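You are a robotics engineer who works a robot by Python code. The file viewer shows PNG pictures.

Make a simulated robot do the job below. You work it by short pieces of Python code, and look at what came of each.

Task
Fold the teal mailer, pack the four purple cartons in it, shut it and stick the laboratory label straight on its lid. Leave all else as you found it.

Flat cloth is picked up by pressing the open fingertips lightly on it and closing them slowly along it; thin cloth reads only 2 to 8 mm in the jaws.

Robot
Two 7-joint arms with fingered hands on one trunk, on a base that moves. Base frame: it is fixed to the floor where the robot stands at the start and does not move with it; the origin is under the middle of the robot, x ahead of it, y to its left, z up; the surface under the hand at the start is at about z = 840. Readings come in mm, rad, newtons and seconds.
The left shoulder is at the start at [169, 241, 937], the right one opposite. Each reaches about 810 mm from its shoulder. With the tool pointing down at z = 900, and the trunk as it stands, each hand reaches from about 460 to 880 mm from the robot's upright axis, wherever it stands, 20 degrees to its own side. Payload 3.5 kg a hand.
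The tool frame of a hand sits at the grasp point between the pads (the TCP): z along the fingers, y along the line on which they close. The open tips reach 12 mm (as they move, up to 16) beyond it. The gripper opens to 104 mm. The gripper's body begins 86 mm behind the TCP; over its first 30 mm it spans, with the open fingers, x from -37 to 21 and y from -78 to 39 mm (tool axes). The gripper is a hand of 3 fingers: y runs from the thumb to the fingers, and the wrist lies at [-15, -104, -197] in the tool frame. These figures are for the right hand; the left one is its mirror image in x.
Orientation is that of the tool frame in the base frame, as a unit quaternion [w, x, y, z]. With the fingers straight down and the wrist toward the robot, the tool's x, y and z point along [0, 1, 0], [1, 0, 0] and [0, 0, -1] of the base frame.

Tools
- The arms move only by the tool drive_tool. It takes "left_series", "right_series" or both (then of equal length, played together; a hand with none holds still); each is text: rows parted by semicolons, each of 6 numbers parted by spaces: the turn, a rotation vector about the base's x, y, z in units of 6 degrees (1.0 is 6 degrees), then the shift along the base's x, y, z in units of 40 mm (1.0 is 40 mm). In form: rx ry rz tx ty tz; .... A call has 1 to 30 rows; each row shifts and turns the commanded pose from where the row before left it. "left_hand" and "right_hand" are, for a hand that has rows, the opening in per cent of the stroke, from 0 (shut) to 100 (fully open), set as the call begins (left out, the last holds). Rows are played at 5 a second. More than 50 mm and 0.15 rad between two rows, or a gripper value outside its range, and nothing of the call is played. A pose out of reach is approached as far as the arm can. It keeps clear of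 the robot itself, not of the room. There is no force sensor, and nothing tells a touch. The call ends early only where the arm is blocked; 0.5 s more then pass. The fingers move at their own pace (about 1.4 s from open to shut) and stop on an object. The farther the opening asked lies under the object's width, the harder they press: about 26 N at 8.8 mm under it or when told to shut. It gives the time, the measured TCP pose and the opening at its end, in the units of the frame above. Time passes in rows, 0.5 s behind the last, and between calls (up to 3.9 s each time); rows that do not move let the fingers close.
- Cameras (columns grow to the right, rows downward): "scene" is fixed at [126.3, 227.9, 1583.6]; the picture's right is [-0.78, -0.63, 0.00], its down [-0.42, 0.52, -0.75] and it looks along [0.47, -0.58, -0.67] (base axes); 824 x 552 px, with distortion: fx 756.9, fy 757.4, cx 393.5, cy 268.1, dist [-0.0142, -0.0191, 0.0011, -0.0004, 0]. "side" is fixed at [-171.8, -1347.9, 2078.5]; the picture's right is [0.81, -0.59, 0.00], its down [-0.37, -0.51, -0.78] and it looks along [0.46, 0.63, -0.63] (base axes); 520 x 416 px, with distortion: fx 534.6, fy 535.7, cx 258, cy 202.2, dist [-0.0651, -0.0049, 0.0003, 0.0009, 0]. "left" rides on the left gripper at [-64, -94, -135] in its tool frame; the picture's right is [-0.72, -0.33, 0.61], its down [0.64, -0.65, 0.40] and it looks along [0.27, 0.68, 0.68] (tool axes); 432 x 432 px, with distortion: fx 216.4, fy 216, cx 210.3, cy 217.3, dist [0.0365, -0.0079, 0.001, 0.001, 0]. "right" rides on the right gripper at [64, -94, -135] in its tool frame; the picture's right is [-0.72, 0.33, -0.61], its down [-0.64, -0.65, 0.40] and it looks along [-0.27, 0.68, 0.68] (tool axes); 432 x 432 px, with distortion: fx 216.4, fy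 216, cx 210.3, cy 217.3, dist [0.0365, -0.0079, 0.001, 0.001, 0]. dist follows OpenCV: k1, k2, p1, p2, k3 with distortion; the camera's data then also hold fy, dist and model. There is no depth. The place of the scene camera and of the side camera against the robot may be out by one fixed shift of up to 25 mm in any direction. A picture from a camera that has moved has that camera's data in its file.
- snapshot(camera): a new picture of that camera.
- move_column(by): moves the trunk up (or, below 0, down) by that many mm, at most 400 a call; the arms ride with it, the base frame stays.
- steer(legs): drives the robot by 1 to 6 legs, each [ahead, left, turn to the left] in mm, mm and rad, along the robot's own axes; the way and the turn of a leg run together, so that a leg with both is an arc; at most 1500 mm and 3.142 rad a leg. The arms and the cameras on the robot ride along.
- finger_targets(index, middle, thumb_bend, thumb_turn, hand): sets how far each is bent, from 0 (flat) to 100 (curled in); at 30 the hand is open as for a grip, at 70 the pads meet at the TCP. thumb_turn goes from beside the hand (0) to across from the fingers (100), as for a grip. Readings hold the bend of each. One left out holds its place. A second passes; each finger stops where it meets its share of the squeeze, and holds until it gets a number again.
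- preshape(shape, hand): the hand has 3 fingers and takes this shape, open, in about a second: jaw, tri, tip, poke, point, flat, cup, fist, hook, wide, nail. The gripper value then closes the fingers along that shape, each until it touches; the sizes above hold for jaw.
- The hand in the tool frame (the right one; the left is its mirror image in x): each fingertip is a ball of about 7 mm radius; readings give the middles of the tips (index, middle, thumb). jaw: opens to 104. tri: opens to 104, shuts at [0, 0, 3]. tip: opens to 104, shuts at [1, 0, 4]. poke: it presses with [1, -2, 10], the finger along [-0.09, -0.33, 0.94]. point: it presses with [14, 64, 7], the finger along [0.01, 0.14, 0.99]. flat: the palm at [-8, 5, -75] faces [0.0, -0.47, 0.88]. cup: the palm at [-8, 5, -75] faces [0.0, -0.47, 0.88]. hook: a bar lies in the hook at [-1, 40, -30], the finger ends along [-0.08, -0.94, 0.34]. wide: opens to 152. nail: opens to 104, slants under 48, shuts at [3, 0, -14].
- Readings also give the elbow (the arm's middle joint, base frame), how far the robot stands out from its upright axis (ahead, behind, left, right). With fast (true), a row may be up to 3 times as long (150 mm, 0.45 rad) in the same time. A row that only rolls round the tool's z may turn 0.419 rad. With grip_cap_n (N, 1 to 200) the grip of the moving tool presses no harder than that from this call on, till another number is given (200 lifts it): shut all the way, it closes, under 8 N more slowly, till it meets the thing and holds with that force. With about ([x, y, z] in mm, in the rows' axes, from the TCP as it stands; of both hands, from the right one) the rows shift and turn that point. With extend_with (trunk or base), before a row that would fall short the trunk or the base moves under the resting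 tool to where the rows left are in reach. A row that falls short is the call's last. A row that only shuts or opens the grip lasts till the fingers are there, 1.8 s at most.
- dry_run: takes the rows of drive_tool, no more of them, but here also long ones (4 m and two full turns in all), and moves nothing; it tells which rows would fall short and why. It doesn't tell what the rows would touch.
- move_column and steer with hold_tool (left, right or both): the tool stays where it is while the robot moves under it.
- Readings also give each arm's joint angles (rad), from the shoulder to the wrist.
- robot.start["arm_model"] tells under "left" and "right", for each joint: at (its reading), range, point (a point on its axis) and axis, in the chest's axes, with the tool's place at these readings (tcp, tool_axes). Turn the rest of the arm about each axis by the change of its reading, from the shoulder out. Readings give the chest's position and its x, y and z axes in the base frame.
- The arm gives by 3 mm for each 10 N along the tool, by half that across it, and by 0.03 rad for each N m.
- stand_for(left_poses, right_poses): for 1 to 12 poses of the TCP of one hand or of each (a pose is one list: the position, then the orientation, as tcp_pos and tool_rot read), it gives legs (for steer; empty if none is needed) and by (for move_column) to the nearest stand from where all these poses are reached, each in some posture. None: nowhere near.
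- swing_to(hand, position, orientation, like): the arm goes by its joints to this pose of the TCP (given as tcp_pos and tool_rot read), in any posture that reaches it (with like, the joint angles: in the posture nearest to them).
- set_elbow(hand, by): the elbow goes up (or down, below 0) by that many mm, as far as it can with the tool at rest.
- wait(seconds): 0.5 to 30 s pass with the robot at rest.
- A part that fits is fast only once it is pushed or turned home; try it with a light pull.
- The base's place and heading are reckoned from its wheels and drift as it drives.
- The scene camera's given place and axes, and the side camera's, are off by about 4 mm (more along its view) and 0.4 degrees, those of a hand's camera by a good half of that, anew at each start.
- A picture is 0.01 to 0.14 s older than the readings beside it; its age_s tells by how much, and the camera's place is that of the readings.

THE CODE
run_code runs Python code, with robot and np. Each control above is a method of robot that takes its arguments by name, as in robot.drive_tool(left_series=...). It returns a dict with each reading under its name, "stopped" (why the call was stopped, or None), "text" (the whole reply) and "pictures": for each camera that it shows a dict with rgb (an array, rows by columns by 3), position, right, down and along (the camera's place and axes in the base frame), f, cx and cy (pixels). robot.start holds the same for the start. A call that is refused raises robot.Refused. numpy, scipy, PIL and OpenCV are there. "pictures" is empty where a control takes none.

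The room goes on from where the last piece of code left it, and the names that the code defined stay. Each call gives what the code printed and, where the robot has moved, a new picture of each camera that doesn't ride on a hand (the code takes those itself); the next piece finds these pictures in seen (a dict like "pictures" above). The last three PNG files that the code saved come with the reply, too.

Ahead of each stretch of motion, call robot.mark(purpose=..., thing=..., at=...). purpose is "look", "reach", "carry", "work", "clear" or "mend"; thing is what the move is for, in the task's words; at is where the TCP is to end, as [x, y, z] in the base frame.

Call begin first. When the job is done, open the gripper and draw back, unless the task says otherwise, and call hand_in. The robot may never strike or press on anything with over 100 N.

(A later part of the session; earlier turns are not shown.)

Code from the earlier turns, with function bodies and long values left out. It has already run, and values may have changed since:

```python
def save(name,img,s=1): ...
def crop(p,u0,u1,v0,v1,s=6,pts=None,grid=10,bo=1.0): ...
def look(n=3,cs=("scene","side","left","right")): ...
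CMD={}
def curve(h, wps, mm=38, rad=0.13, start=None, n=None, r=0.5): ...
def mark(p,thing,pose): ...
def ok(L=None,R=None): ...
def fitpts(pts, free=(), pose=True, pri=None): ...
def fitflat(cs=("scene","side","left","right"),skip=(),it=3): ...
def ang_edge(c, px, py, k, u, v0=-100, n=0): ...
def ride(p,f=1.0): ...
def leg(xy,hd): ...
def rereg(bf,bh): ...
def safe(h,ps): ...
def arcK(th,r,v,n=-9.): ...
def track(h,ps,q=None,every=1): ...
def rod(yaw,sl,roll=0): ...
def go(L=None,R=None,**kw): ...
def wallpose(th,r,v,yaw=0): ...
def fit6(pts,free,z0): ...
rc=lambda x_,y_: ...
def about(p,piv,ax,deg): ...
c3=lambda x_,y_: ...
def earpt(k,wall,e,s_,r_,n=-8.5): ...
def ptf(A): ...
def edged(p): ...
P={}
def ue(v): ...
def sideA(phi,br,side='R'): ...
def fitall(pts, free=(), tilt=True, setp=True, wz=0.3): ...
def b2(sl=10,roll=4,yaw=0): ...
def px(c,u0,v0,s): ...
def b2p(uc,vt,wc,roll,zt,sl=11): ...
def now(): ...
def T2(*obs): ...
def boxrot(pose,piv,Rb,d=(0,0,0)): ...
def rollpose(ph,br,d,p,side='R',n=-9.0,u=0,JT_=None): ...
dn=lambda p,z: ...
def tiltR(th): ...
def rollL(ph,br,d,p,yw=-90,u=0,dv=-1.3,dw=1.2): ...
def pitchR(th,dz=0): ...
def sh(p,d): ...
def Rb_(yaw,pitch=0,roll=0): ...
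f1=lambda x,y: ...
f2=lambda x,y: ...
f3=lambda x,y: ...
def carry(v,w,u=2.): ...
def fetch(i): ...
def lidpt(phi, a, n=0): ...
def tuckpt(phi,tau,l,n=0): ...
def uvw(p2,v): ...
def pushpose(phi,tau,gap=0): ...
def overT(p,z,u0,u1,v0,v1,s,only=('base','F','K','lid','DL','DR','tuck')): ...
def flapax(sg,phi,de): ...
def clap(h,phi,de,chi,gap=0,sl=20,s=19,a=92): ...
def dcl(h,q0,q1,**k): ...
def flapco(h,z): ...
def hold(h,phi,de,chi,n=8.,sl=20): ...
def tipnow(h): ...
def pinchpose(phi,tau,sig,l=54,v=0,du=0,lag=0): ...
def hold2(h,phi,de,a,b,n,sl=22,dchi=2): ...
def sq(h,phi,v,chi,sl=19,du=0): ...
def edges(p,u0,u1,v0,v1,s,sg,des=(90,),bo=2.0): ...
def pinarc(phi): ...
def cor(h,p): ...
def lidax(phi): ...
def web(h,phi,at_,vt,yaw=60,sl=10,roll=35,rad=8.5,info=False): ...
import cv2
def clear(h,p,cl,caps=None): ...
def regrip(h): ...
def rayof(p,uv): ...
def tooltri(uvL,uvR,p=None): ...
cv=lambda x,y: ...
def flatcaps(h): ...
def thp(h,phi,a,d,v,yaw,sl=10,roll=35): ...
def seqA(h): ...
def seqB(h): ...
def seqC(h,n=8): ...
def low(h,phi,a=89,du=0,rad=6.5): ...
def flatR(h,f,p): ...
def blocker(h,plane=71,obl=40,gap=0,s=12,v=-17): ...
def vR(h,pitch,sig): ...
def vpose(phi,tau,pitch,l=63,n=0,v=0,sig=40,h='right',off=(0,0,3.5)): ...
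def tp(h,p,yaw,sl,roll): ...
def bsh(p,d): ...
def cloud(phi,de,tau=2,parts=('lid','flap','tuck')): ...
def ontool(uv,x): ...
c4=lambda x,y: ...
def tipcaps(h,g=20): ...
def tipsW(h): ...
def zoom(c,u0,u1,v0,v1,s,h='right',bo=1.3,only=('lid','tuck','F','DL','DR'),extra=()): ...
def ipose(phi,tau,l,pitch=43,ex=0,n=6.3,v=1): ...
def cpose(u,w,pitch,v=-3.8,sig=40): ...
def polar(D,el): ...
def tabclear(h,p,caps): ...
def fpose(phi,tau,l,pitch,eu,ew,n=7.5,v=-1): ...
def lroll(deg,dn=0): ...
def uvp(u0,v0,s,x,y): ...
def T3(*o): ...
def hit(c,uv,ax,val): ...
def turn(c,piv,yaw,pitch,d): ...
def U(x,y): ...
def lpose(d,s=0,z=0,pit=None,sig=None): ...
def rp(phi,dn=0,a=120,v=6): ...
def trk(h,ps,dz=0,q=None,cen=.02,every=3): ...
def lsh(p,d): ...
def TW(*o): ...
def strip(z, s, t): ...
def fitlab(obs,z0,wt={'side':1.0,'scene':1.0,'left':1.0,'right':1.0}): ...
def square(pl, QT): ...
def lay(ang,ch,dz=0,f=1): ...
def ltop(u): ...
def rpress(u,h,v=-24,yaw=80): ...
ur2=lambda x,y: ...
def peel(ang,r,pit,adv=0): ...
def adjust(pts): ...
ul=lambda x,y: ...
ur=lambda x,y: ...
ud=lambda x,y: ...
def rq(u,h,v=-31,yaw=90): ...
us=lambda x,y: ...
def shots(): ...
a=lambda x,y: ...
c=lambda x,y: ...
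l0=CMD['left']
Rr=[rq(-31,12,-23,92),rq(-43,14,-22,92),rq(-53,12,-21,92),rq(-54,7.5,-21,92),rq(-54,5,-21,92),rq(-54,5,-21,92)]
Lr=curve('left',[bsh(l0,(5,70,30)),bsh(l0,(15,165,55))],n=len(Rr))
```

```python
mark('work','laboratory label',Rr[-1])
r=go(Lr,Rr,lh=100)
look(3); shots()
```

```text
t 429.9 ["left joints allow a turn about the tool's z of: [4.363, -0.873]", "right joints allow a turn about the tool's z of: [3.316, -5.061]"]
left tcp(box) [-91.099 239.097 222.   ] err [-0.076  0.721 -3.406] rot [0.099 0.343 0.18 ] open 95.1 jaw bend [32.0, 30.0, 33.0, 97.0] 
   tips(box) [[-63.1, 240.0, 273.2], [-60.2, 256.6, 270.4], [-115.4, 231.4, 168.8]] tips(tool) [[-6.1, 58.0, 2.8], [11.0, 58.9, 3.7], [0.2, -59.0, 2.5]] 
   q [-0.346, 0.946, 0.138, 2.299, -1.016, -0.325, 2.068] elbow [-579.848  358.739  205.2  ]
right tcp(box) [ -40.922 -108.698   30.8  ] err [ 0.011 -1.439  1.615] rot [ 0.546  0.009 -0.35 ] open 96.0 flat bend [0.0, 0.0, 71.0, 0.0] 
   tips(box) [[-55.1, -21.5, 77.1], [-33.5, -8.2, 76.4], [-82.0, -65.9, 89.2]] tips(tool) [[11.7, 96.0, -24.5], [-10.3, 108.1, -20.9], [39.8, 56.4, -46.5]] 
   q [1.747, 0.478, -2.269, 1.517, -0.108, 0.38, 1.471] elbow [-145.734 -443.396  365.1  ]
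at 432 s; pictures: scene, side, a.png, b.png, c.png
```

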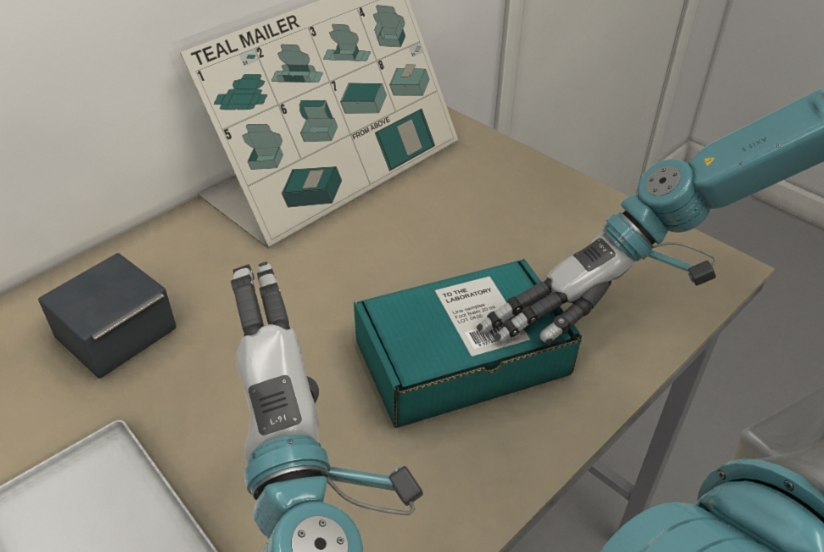

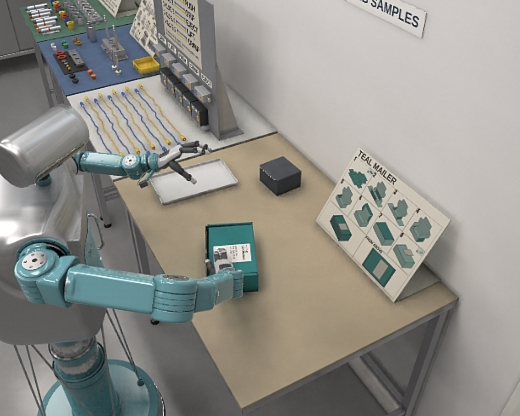

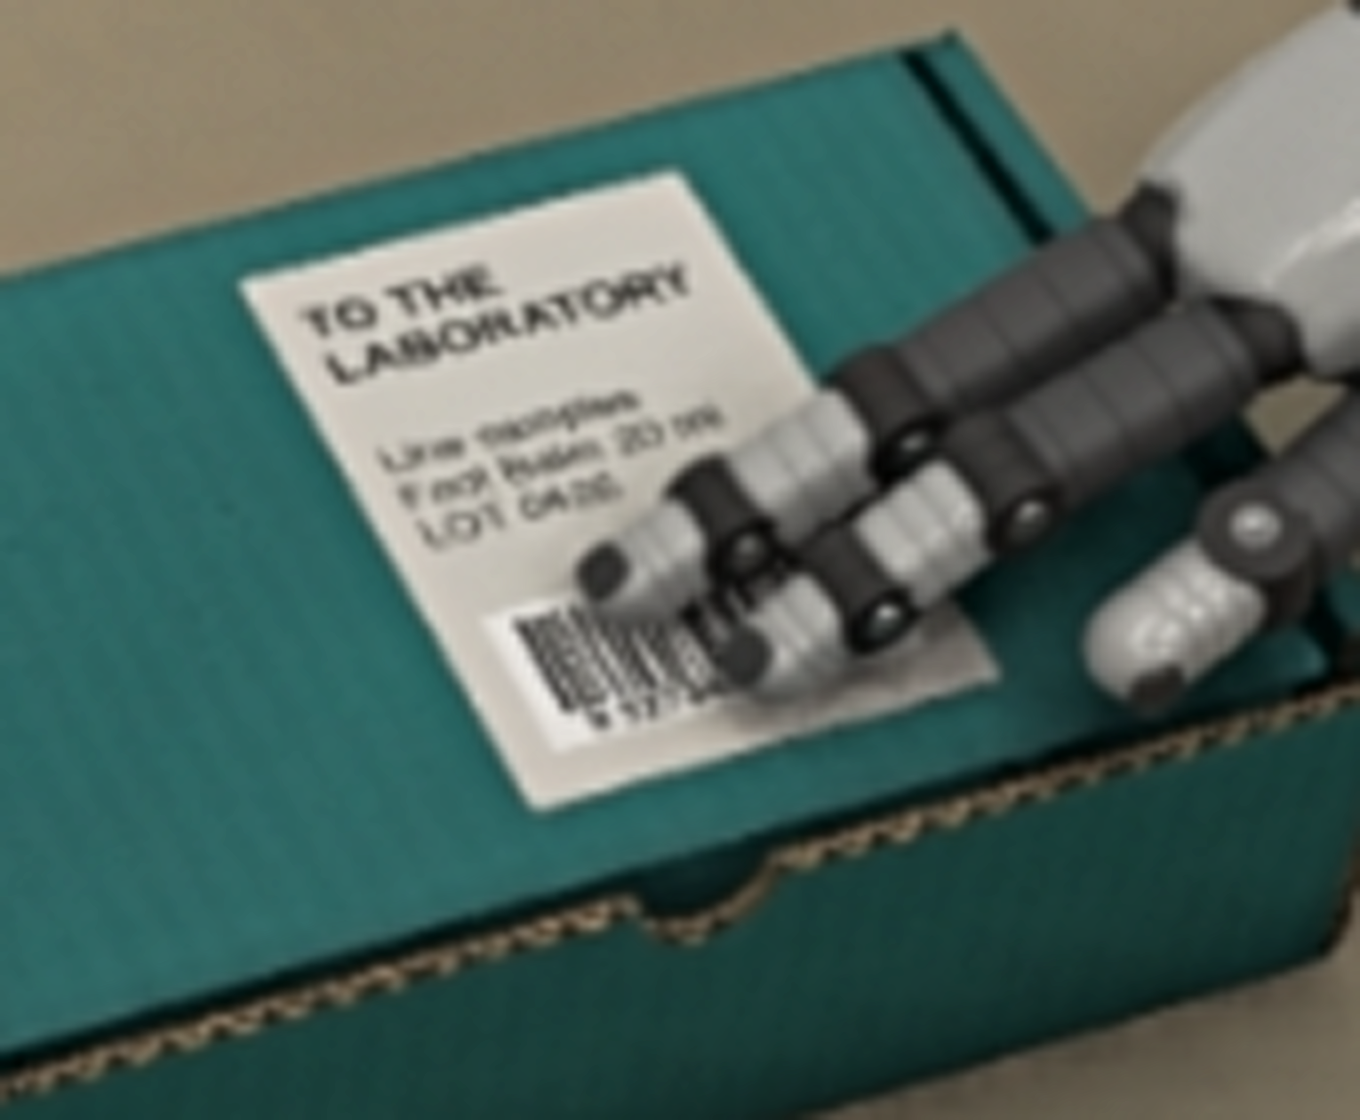

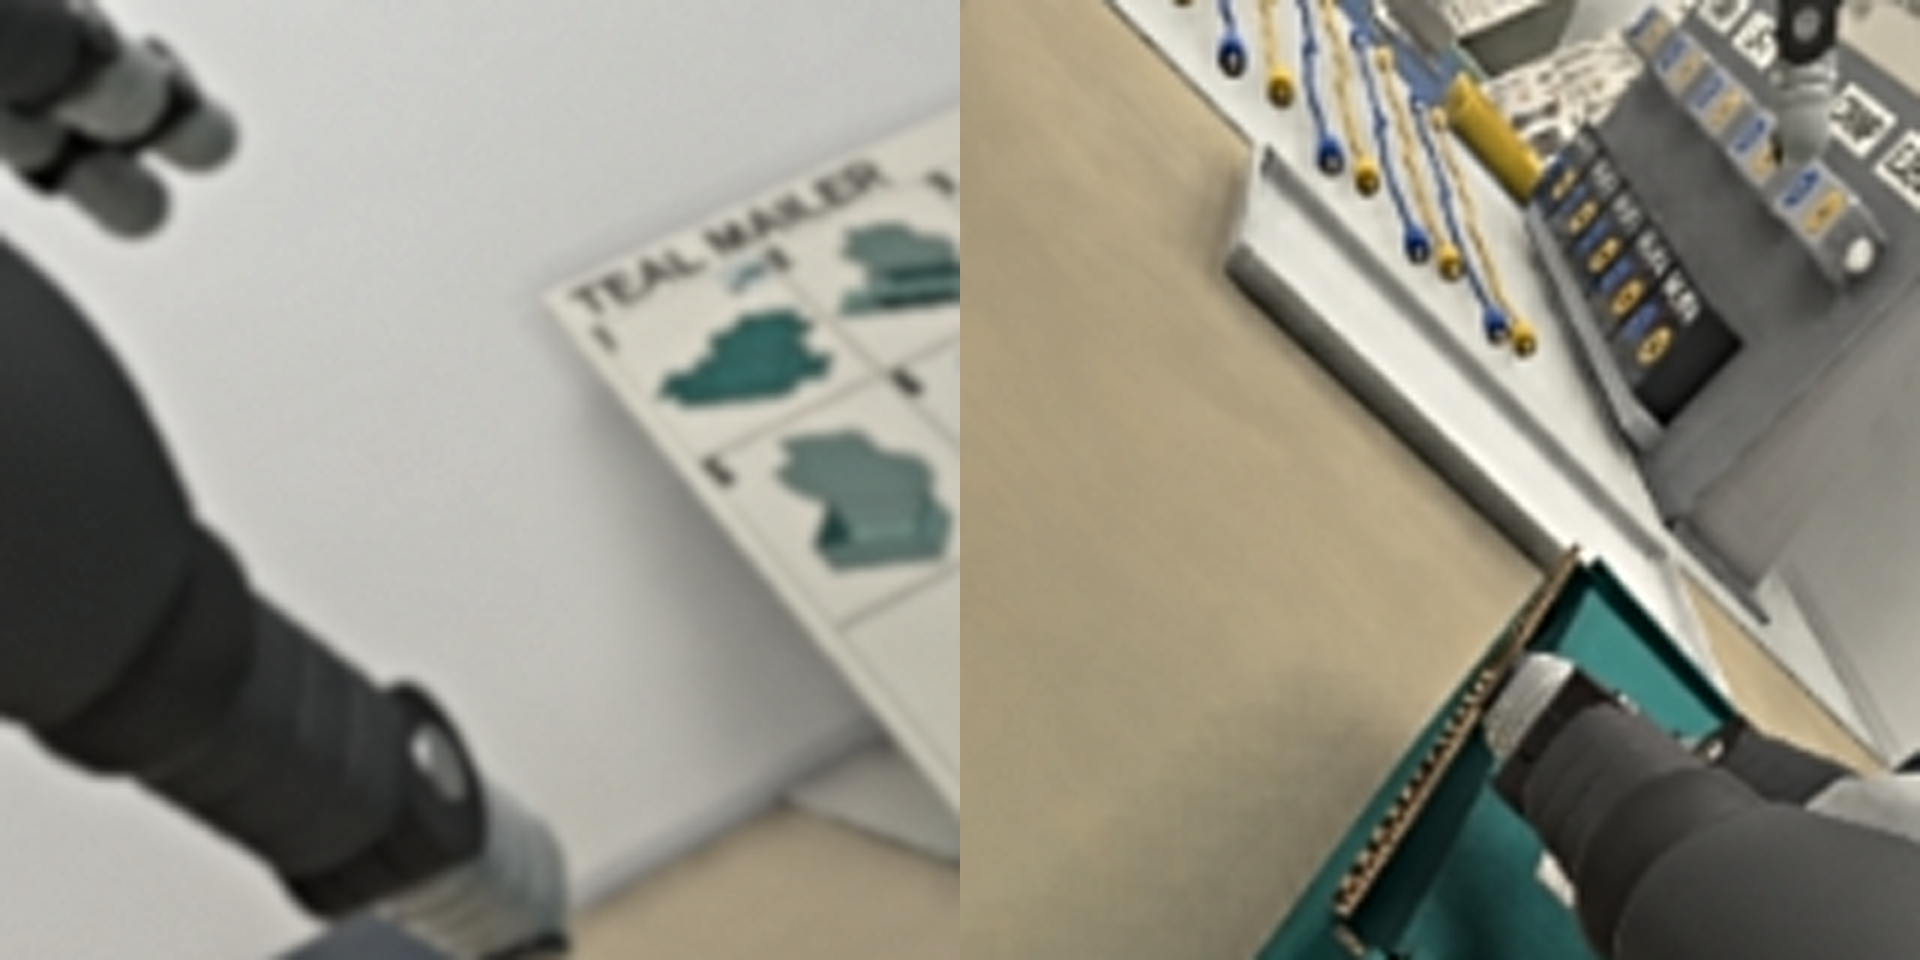

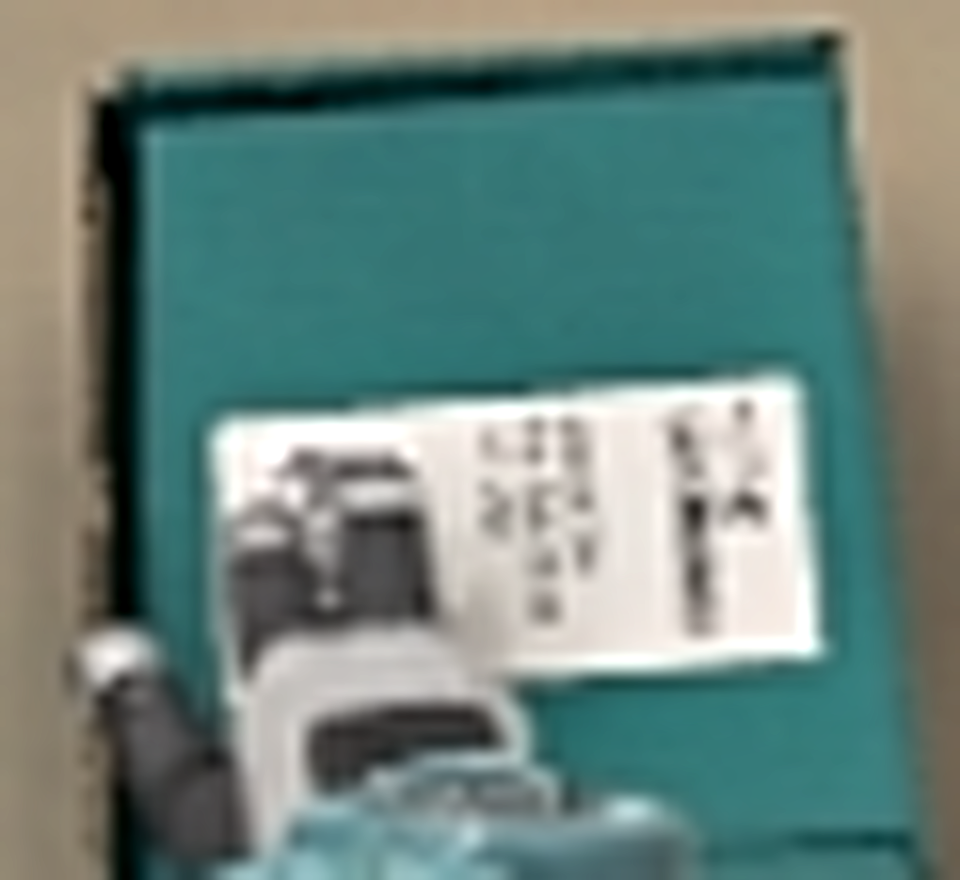

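```python
r0=CMD['right']
Rr=[bsh(r0,(0,0,12))]+curve('right',[bsh(r0,(2,-8,55)),bsh(r0,(15,-150,110))],start=bsh(r0,(0,0,12)),mm=36)
trk('right',Rr)
if ok(None,Rr):
    mark('clear','teal mailer',Rr[-1])
    r=go(None,Rr,rh=100)
look(5)
save('a.png',crop(P['scene'],340,600,240,440,5,grid=0,bo=1.2))
save('b.png',crop(P['side'],190,275,210,305,11,grid=0,bo=1.2))
save('c.png',np.hstack([cv2.resize(P['left']['rgb'],None,fx=2,fy=2,interpolation=cv2.INTER_CUBIC),cv2.resize(P['right']['rgb'],None,fx=2,fy=2,interpolation=cv2.INTER_CUBIC)]))
```

```text
0 0 0.00 mg0.35 [ 1.75  0.5  -2.21  1.53 -0.27  0.4   1.63] el [ 105. -644. 1208.] wr [ 313. -544. 1050.] table 210
  3 0 0.00 mg0.58 [ 1.76  0.76 -1.99  1.65 -0.68  0.61  1.95] el [  41. -688. 1214.] wr [ 287. -601. 1113.] table 273
  6 0 0.00 mg0.87 [ 1.63  1.   -1.69  1.64 -0.81  0.91  1.95] el [ -26. -713. 1195.] wr [ 248. -681. 1148.] table 308
t 436.2 ["right joints allow a turn about the tool's z of: [0.524, -5.236]"]
right tcp(box) [ -27.117 -259.506  136.2  ] err [-1.184 -2.248 -2.985] rot [-0.191  0.001 -0.066] open 96.0 flat bend [0.0, 0.0, 71.0, 0.0] 
   tips(box) [[-41.8, -171.8, 181.4], [-19.0, -160.7, 174.8], [-68.4, -216.2, 194.1]] tips(tool) [[11.7, 96.0, -24.5], [-11.4, 104.6, -15.8], [39.8, 56.4, -46.5]] 
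   q [1.983, 0.93, -2.206, 1.646, -0.445, 0.771, 1.696] elbow [-214.691 -558.374  412.4  ]
at 441 s; pictures: scene, side, a.png, b.png, c.png
```

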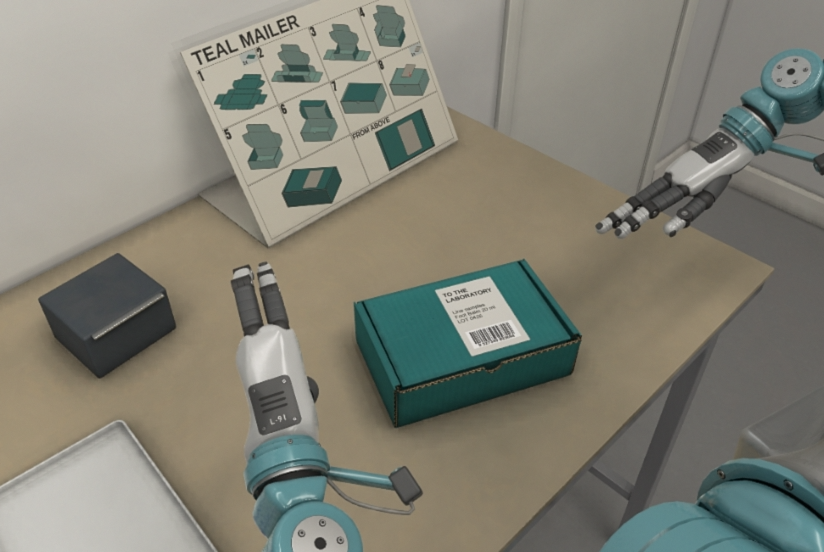

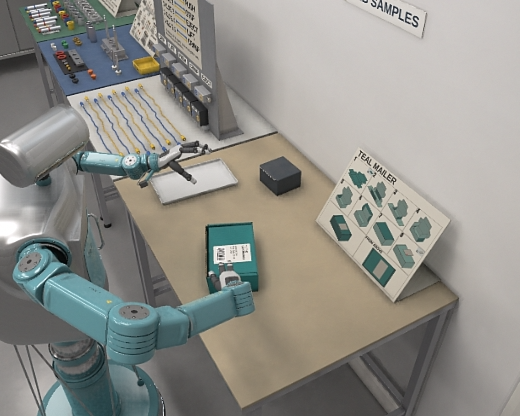

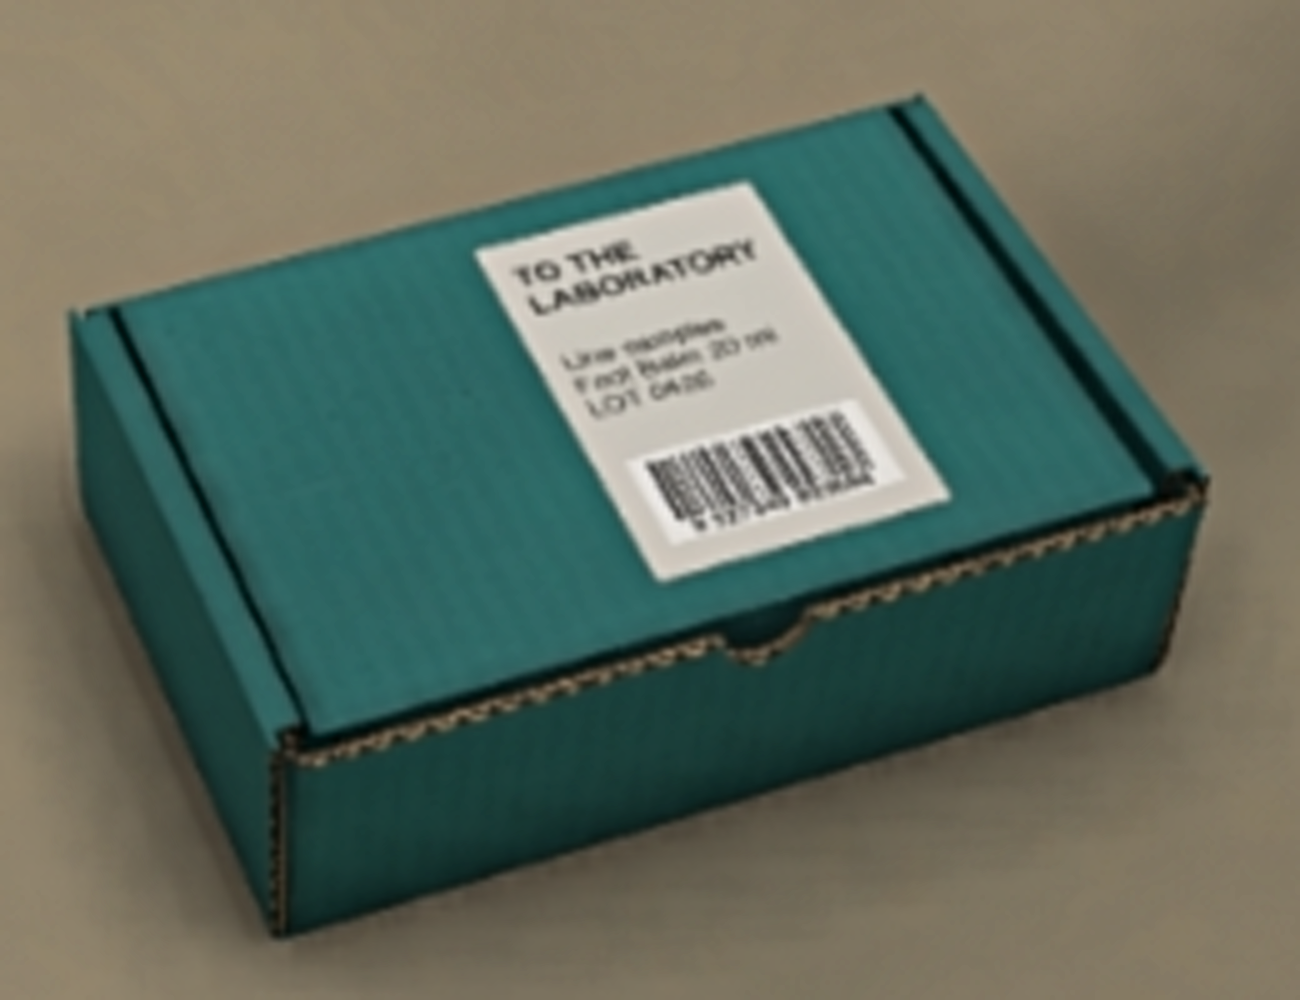

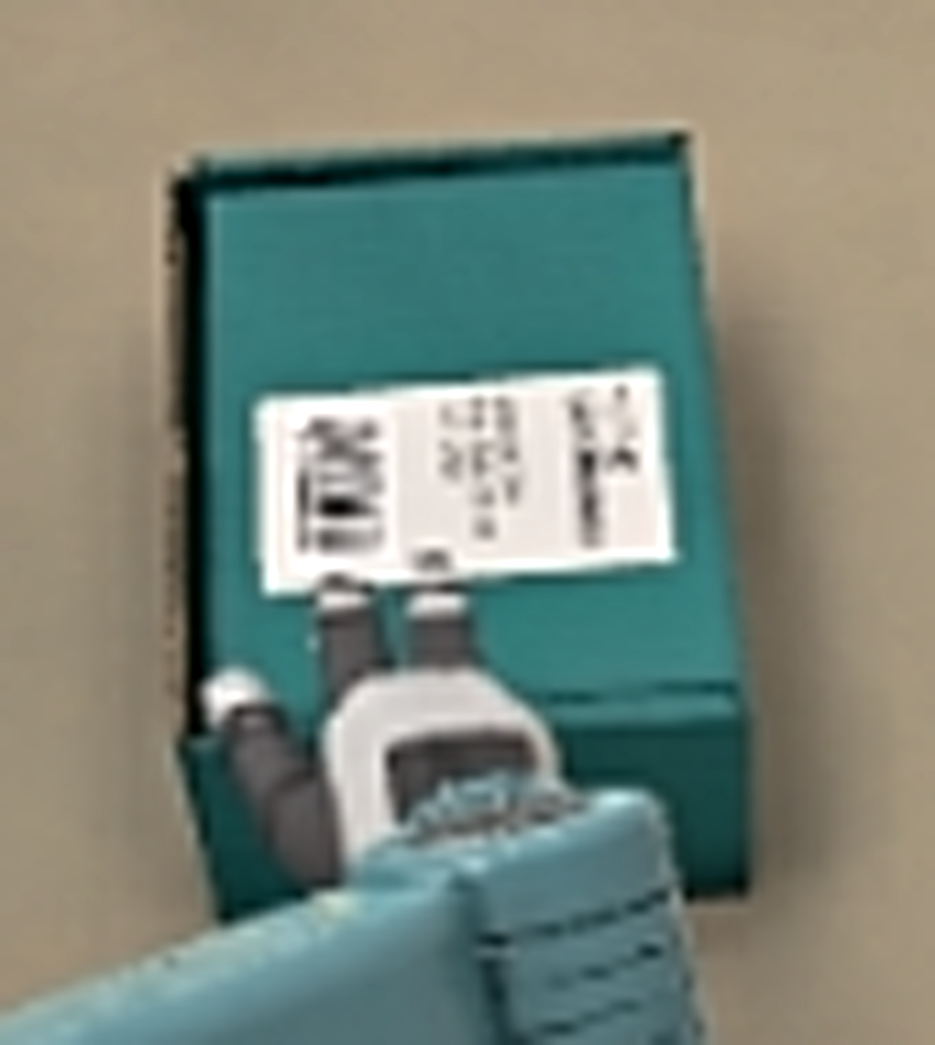

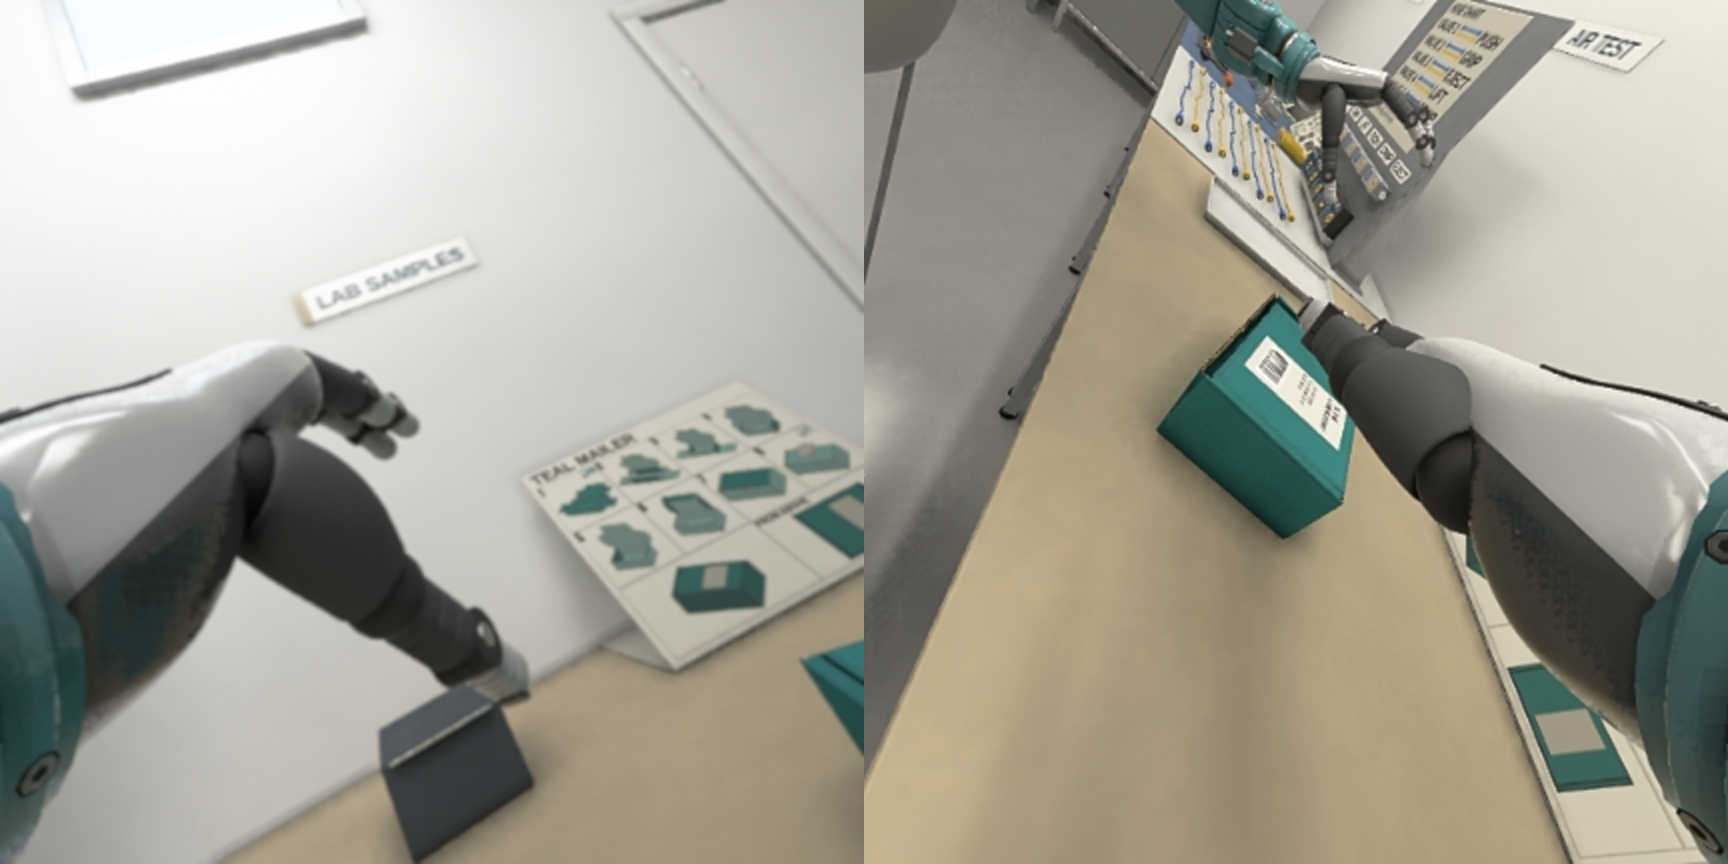

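```python
a=lambda x,y: uvp(340,240,5,x,y)
def onlid(x,y):
    w=71
    for _ in range(3):
        p=hit('scene',a(x,y),2,w); w=ltop(p[0]+7.5)
    return p
lab=[onlid(*q) for q in [(473,250),(749,180),(953,496),(661,583)]]
lid=[onlid(*q) for q in [(120,303),(888,108),(1153,493),(310,733)]]
print(np.round(lab,1)); print(np.round(lid,1))
def ang(p,q): return np.degrees(np.arctan2(q[1]-p[1],q[0]-p[0]))
print('label long',ang(lab[3],lab[0]),ang(lab[2],lab[1]),'short',ang(lab[1],lab[0])-90,ang(lab[2],lab[3])-90)
print('lid side',ang(lid[3],lid[0]),ang(lid[2],lid[1]),'hinge/front',ang(lid[1],lid[0])-90,ang(lid[2],lid[3])-90)
print('centre offset',np.mean(lab,0)-np.mean(lid,0))
s0=robot.start['pictures']
save('a.png',np.vstack([s0['scene']['rgb'],P['scene']['rgb']]))
save('b.png',cv2.resize(np.hstack([s0['side']['rgb'],P['side']['rgb']]),None,fx=1.8,fy=1.8,interpolation=cv2.INTER_CUBIC))
d=np.abs(s0['scene']['rgb'].astype(int)-P['scene']['rgb'].astype(int)).clip(0,85).astype(np.uint8)*3
save('c.png',d)
```

```text
[[ 48.9  17.4  73.5]
 [ 48.  -59.1  73.4]
 [-65.1 -58.3  68.9]
 [-65.5  18.   68.9]]
[[  61.8  107.    74. ]
 [  60.  -105.3   73.9]
 [ -80.5 -103.6   68.3]
 [ -77.8  109.8   68.4]]
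label long -0.28005760259355694 -0.4033637071604791 short -0.6987089941248712 0.3062666992892247
lid side -1.1442405321206965 -0.6766246495394628 hinge/front -0.49772805649188 -0.7246533345674493
centre offset [  0.748 -22.499   0.03 ]
at 441 s; pictures: a.png, b.png, c.png
```

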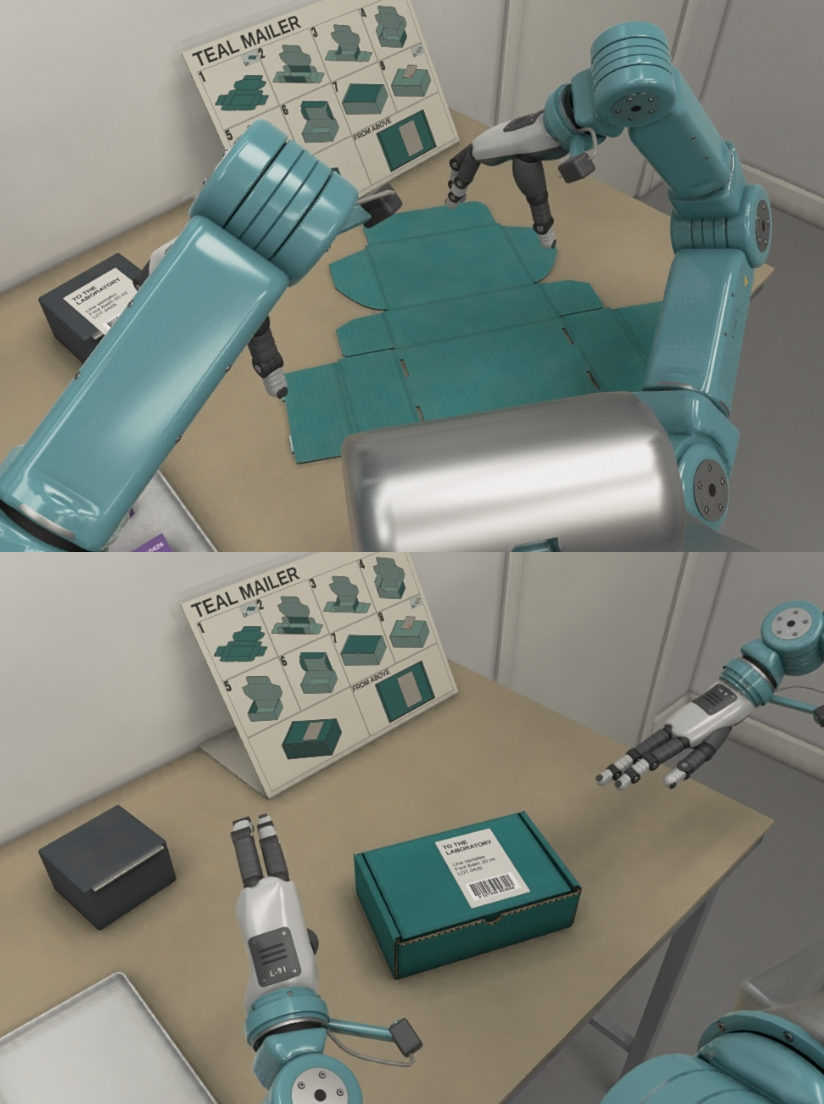

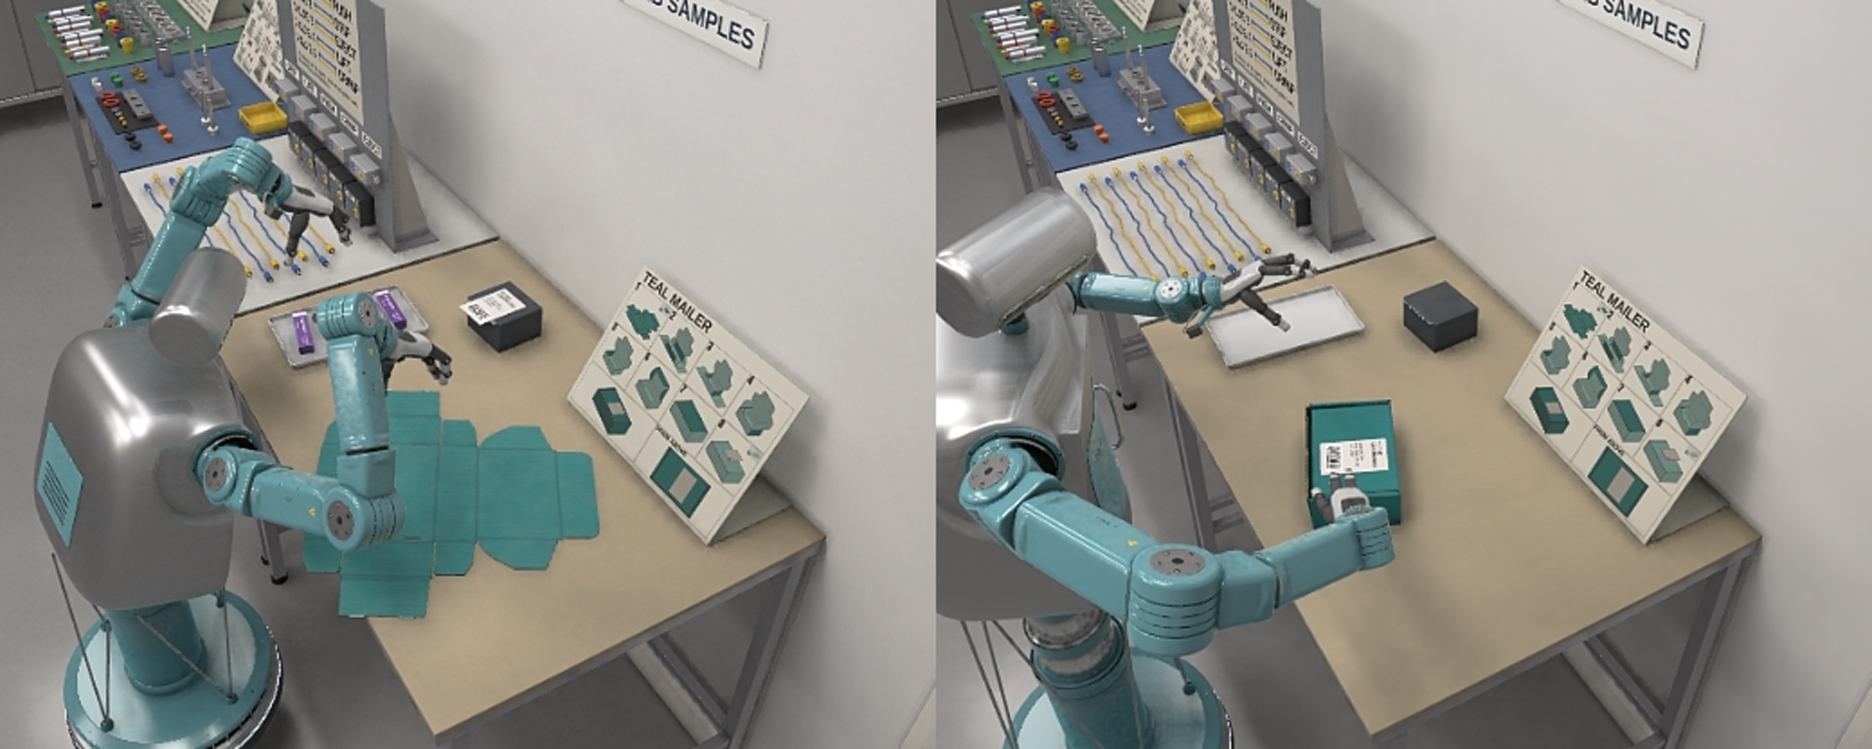

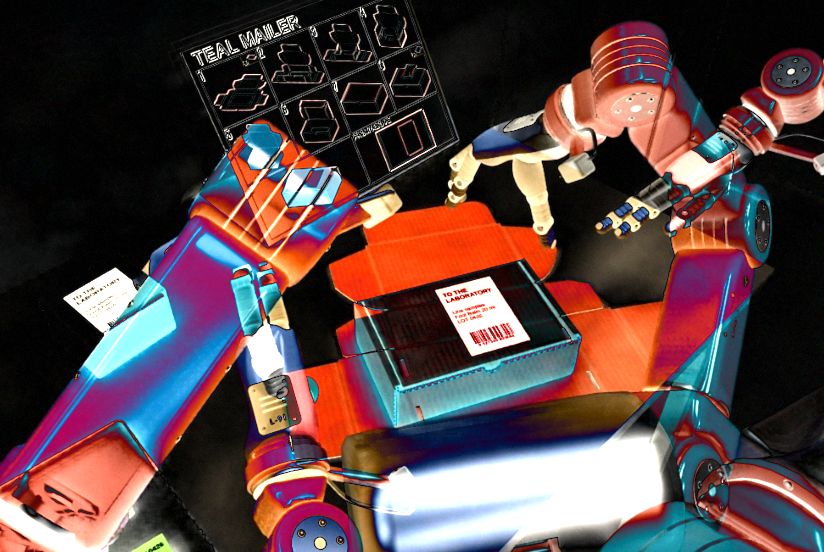

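```python
g=lambda im: cv2.cvtColor(im,cv2.COLOR_RGB2GRAY).astype(np.float32)
g0,g1=g(s0['scene']['rgb']),g(P['scene']['rgb'])
for nm,(u0,u1,v0,v1) in {'card title':(185,305,10,75),'card right':(370,460,95,170),'dispenser':(34,66,285,340),'table corner':(755,790,255,290),'door':(480,540,40,130)}.items():
    T=g0[v0:v1,u0:u1]; m=6
    r=cv2.matchTemplate(g1[v0-m:v1+m,u0-m:u1+m],T,cv2.TM_CCOEFF_NORMED); j,i=np.unravel_index(r.argmax(),r.shape)
    print(nm,i-m,j-m,round(float(r.max()),3))
print('mm/px at card',np.linalg.norm(np.array([800,-600,930])-P['scene']['position'])/757)
```

```text
card title -1 -1 0.958
card right -1 -1 0.944
dispenser 0 0 0.976
table corner 0 0 0.876
door 0 1 0.488
mm/px at card 1.6460583592521625
at 441 s; pictures: none, as the robot has not moved
```

Request:
hand_in()

```text
Handed in.
```

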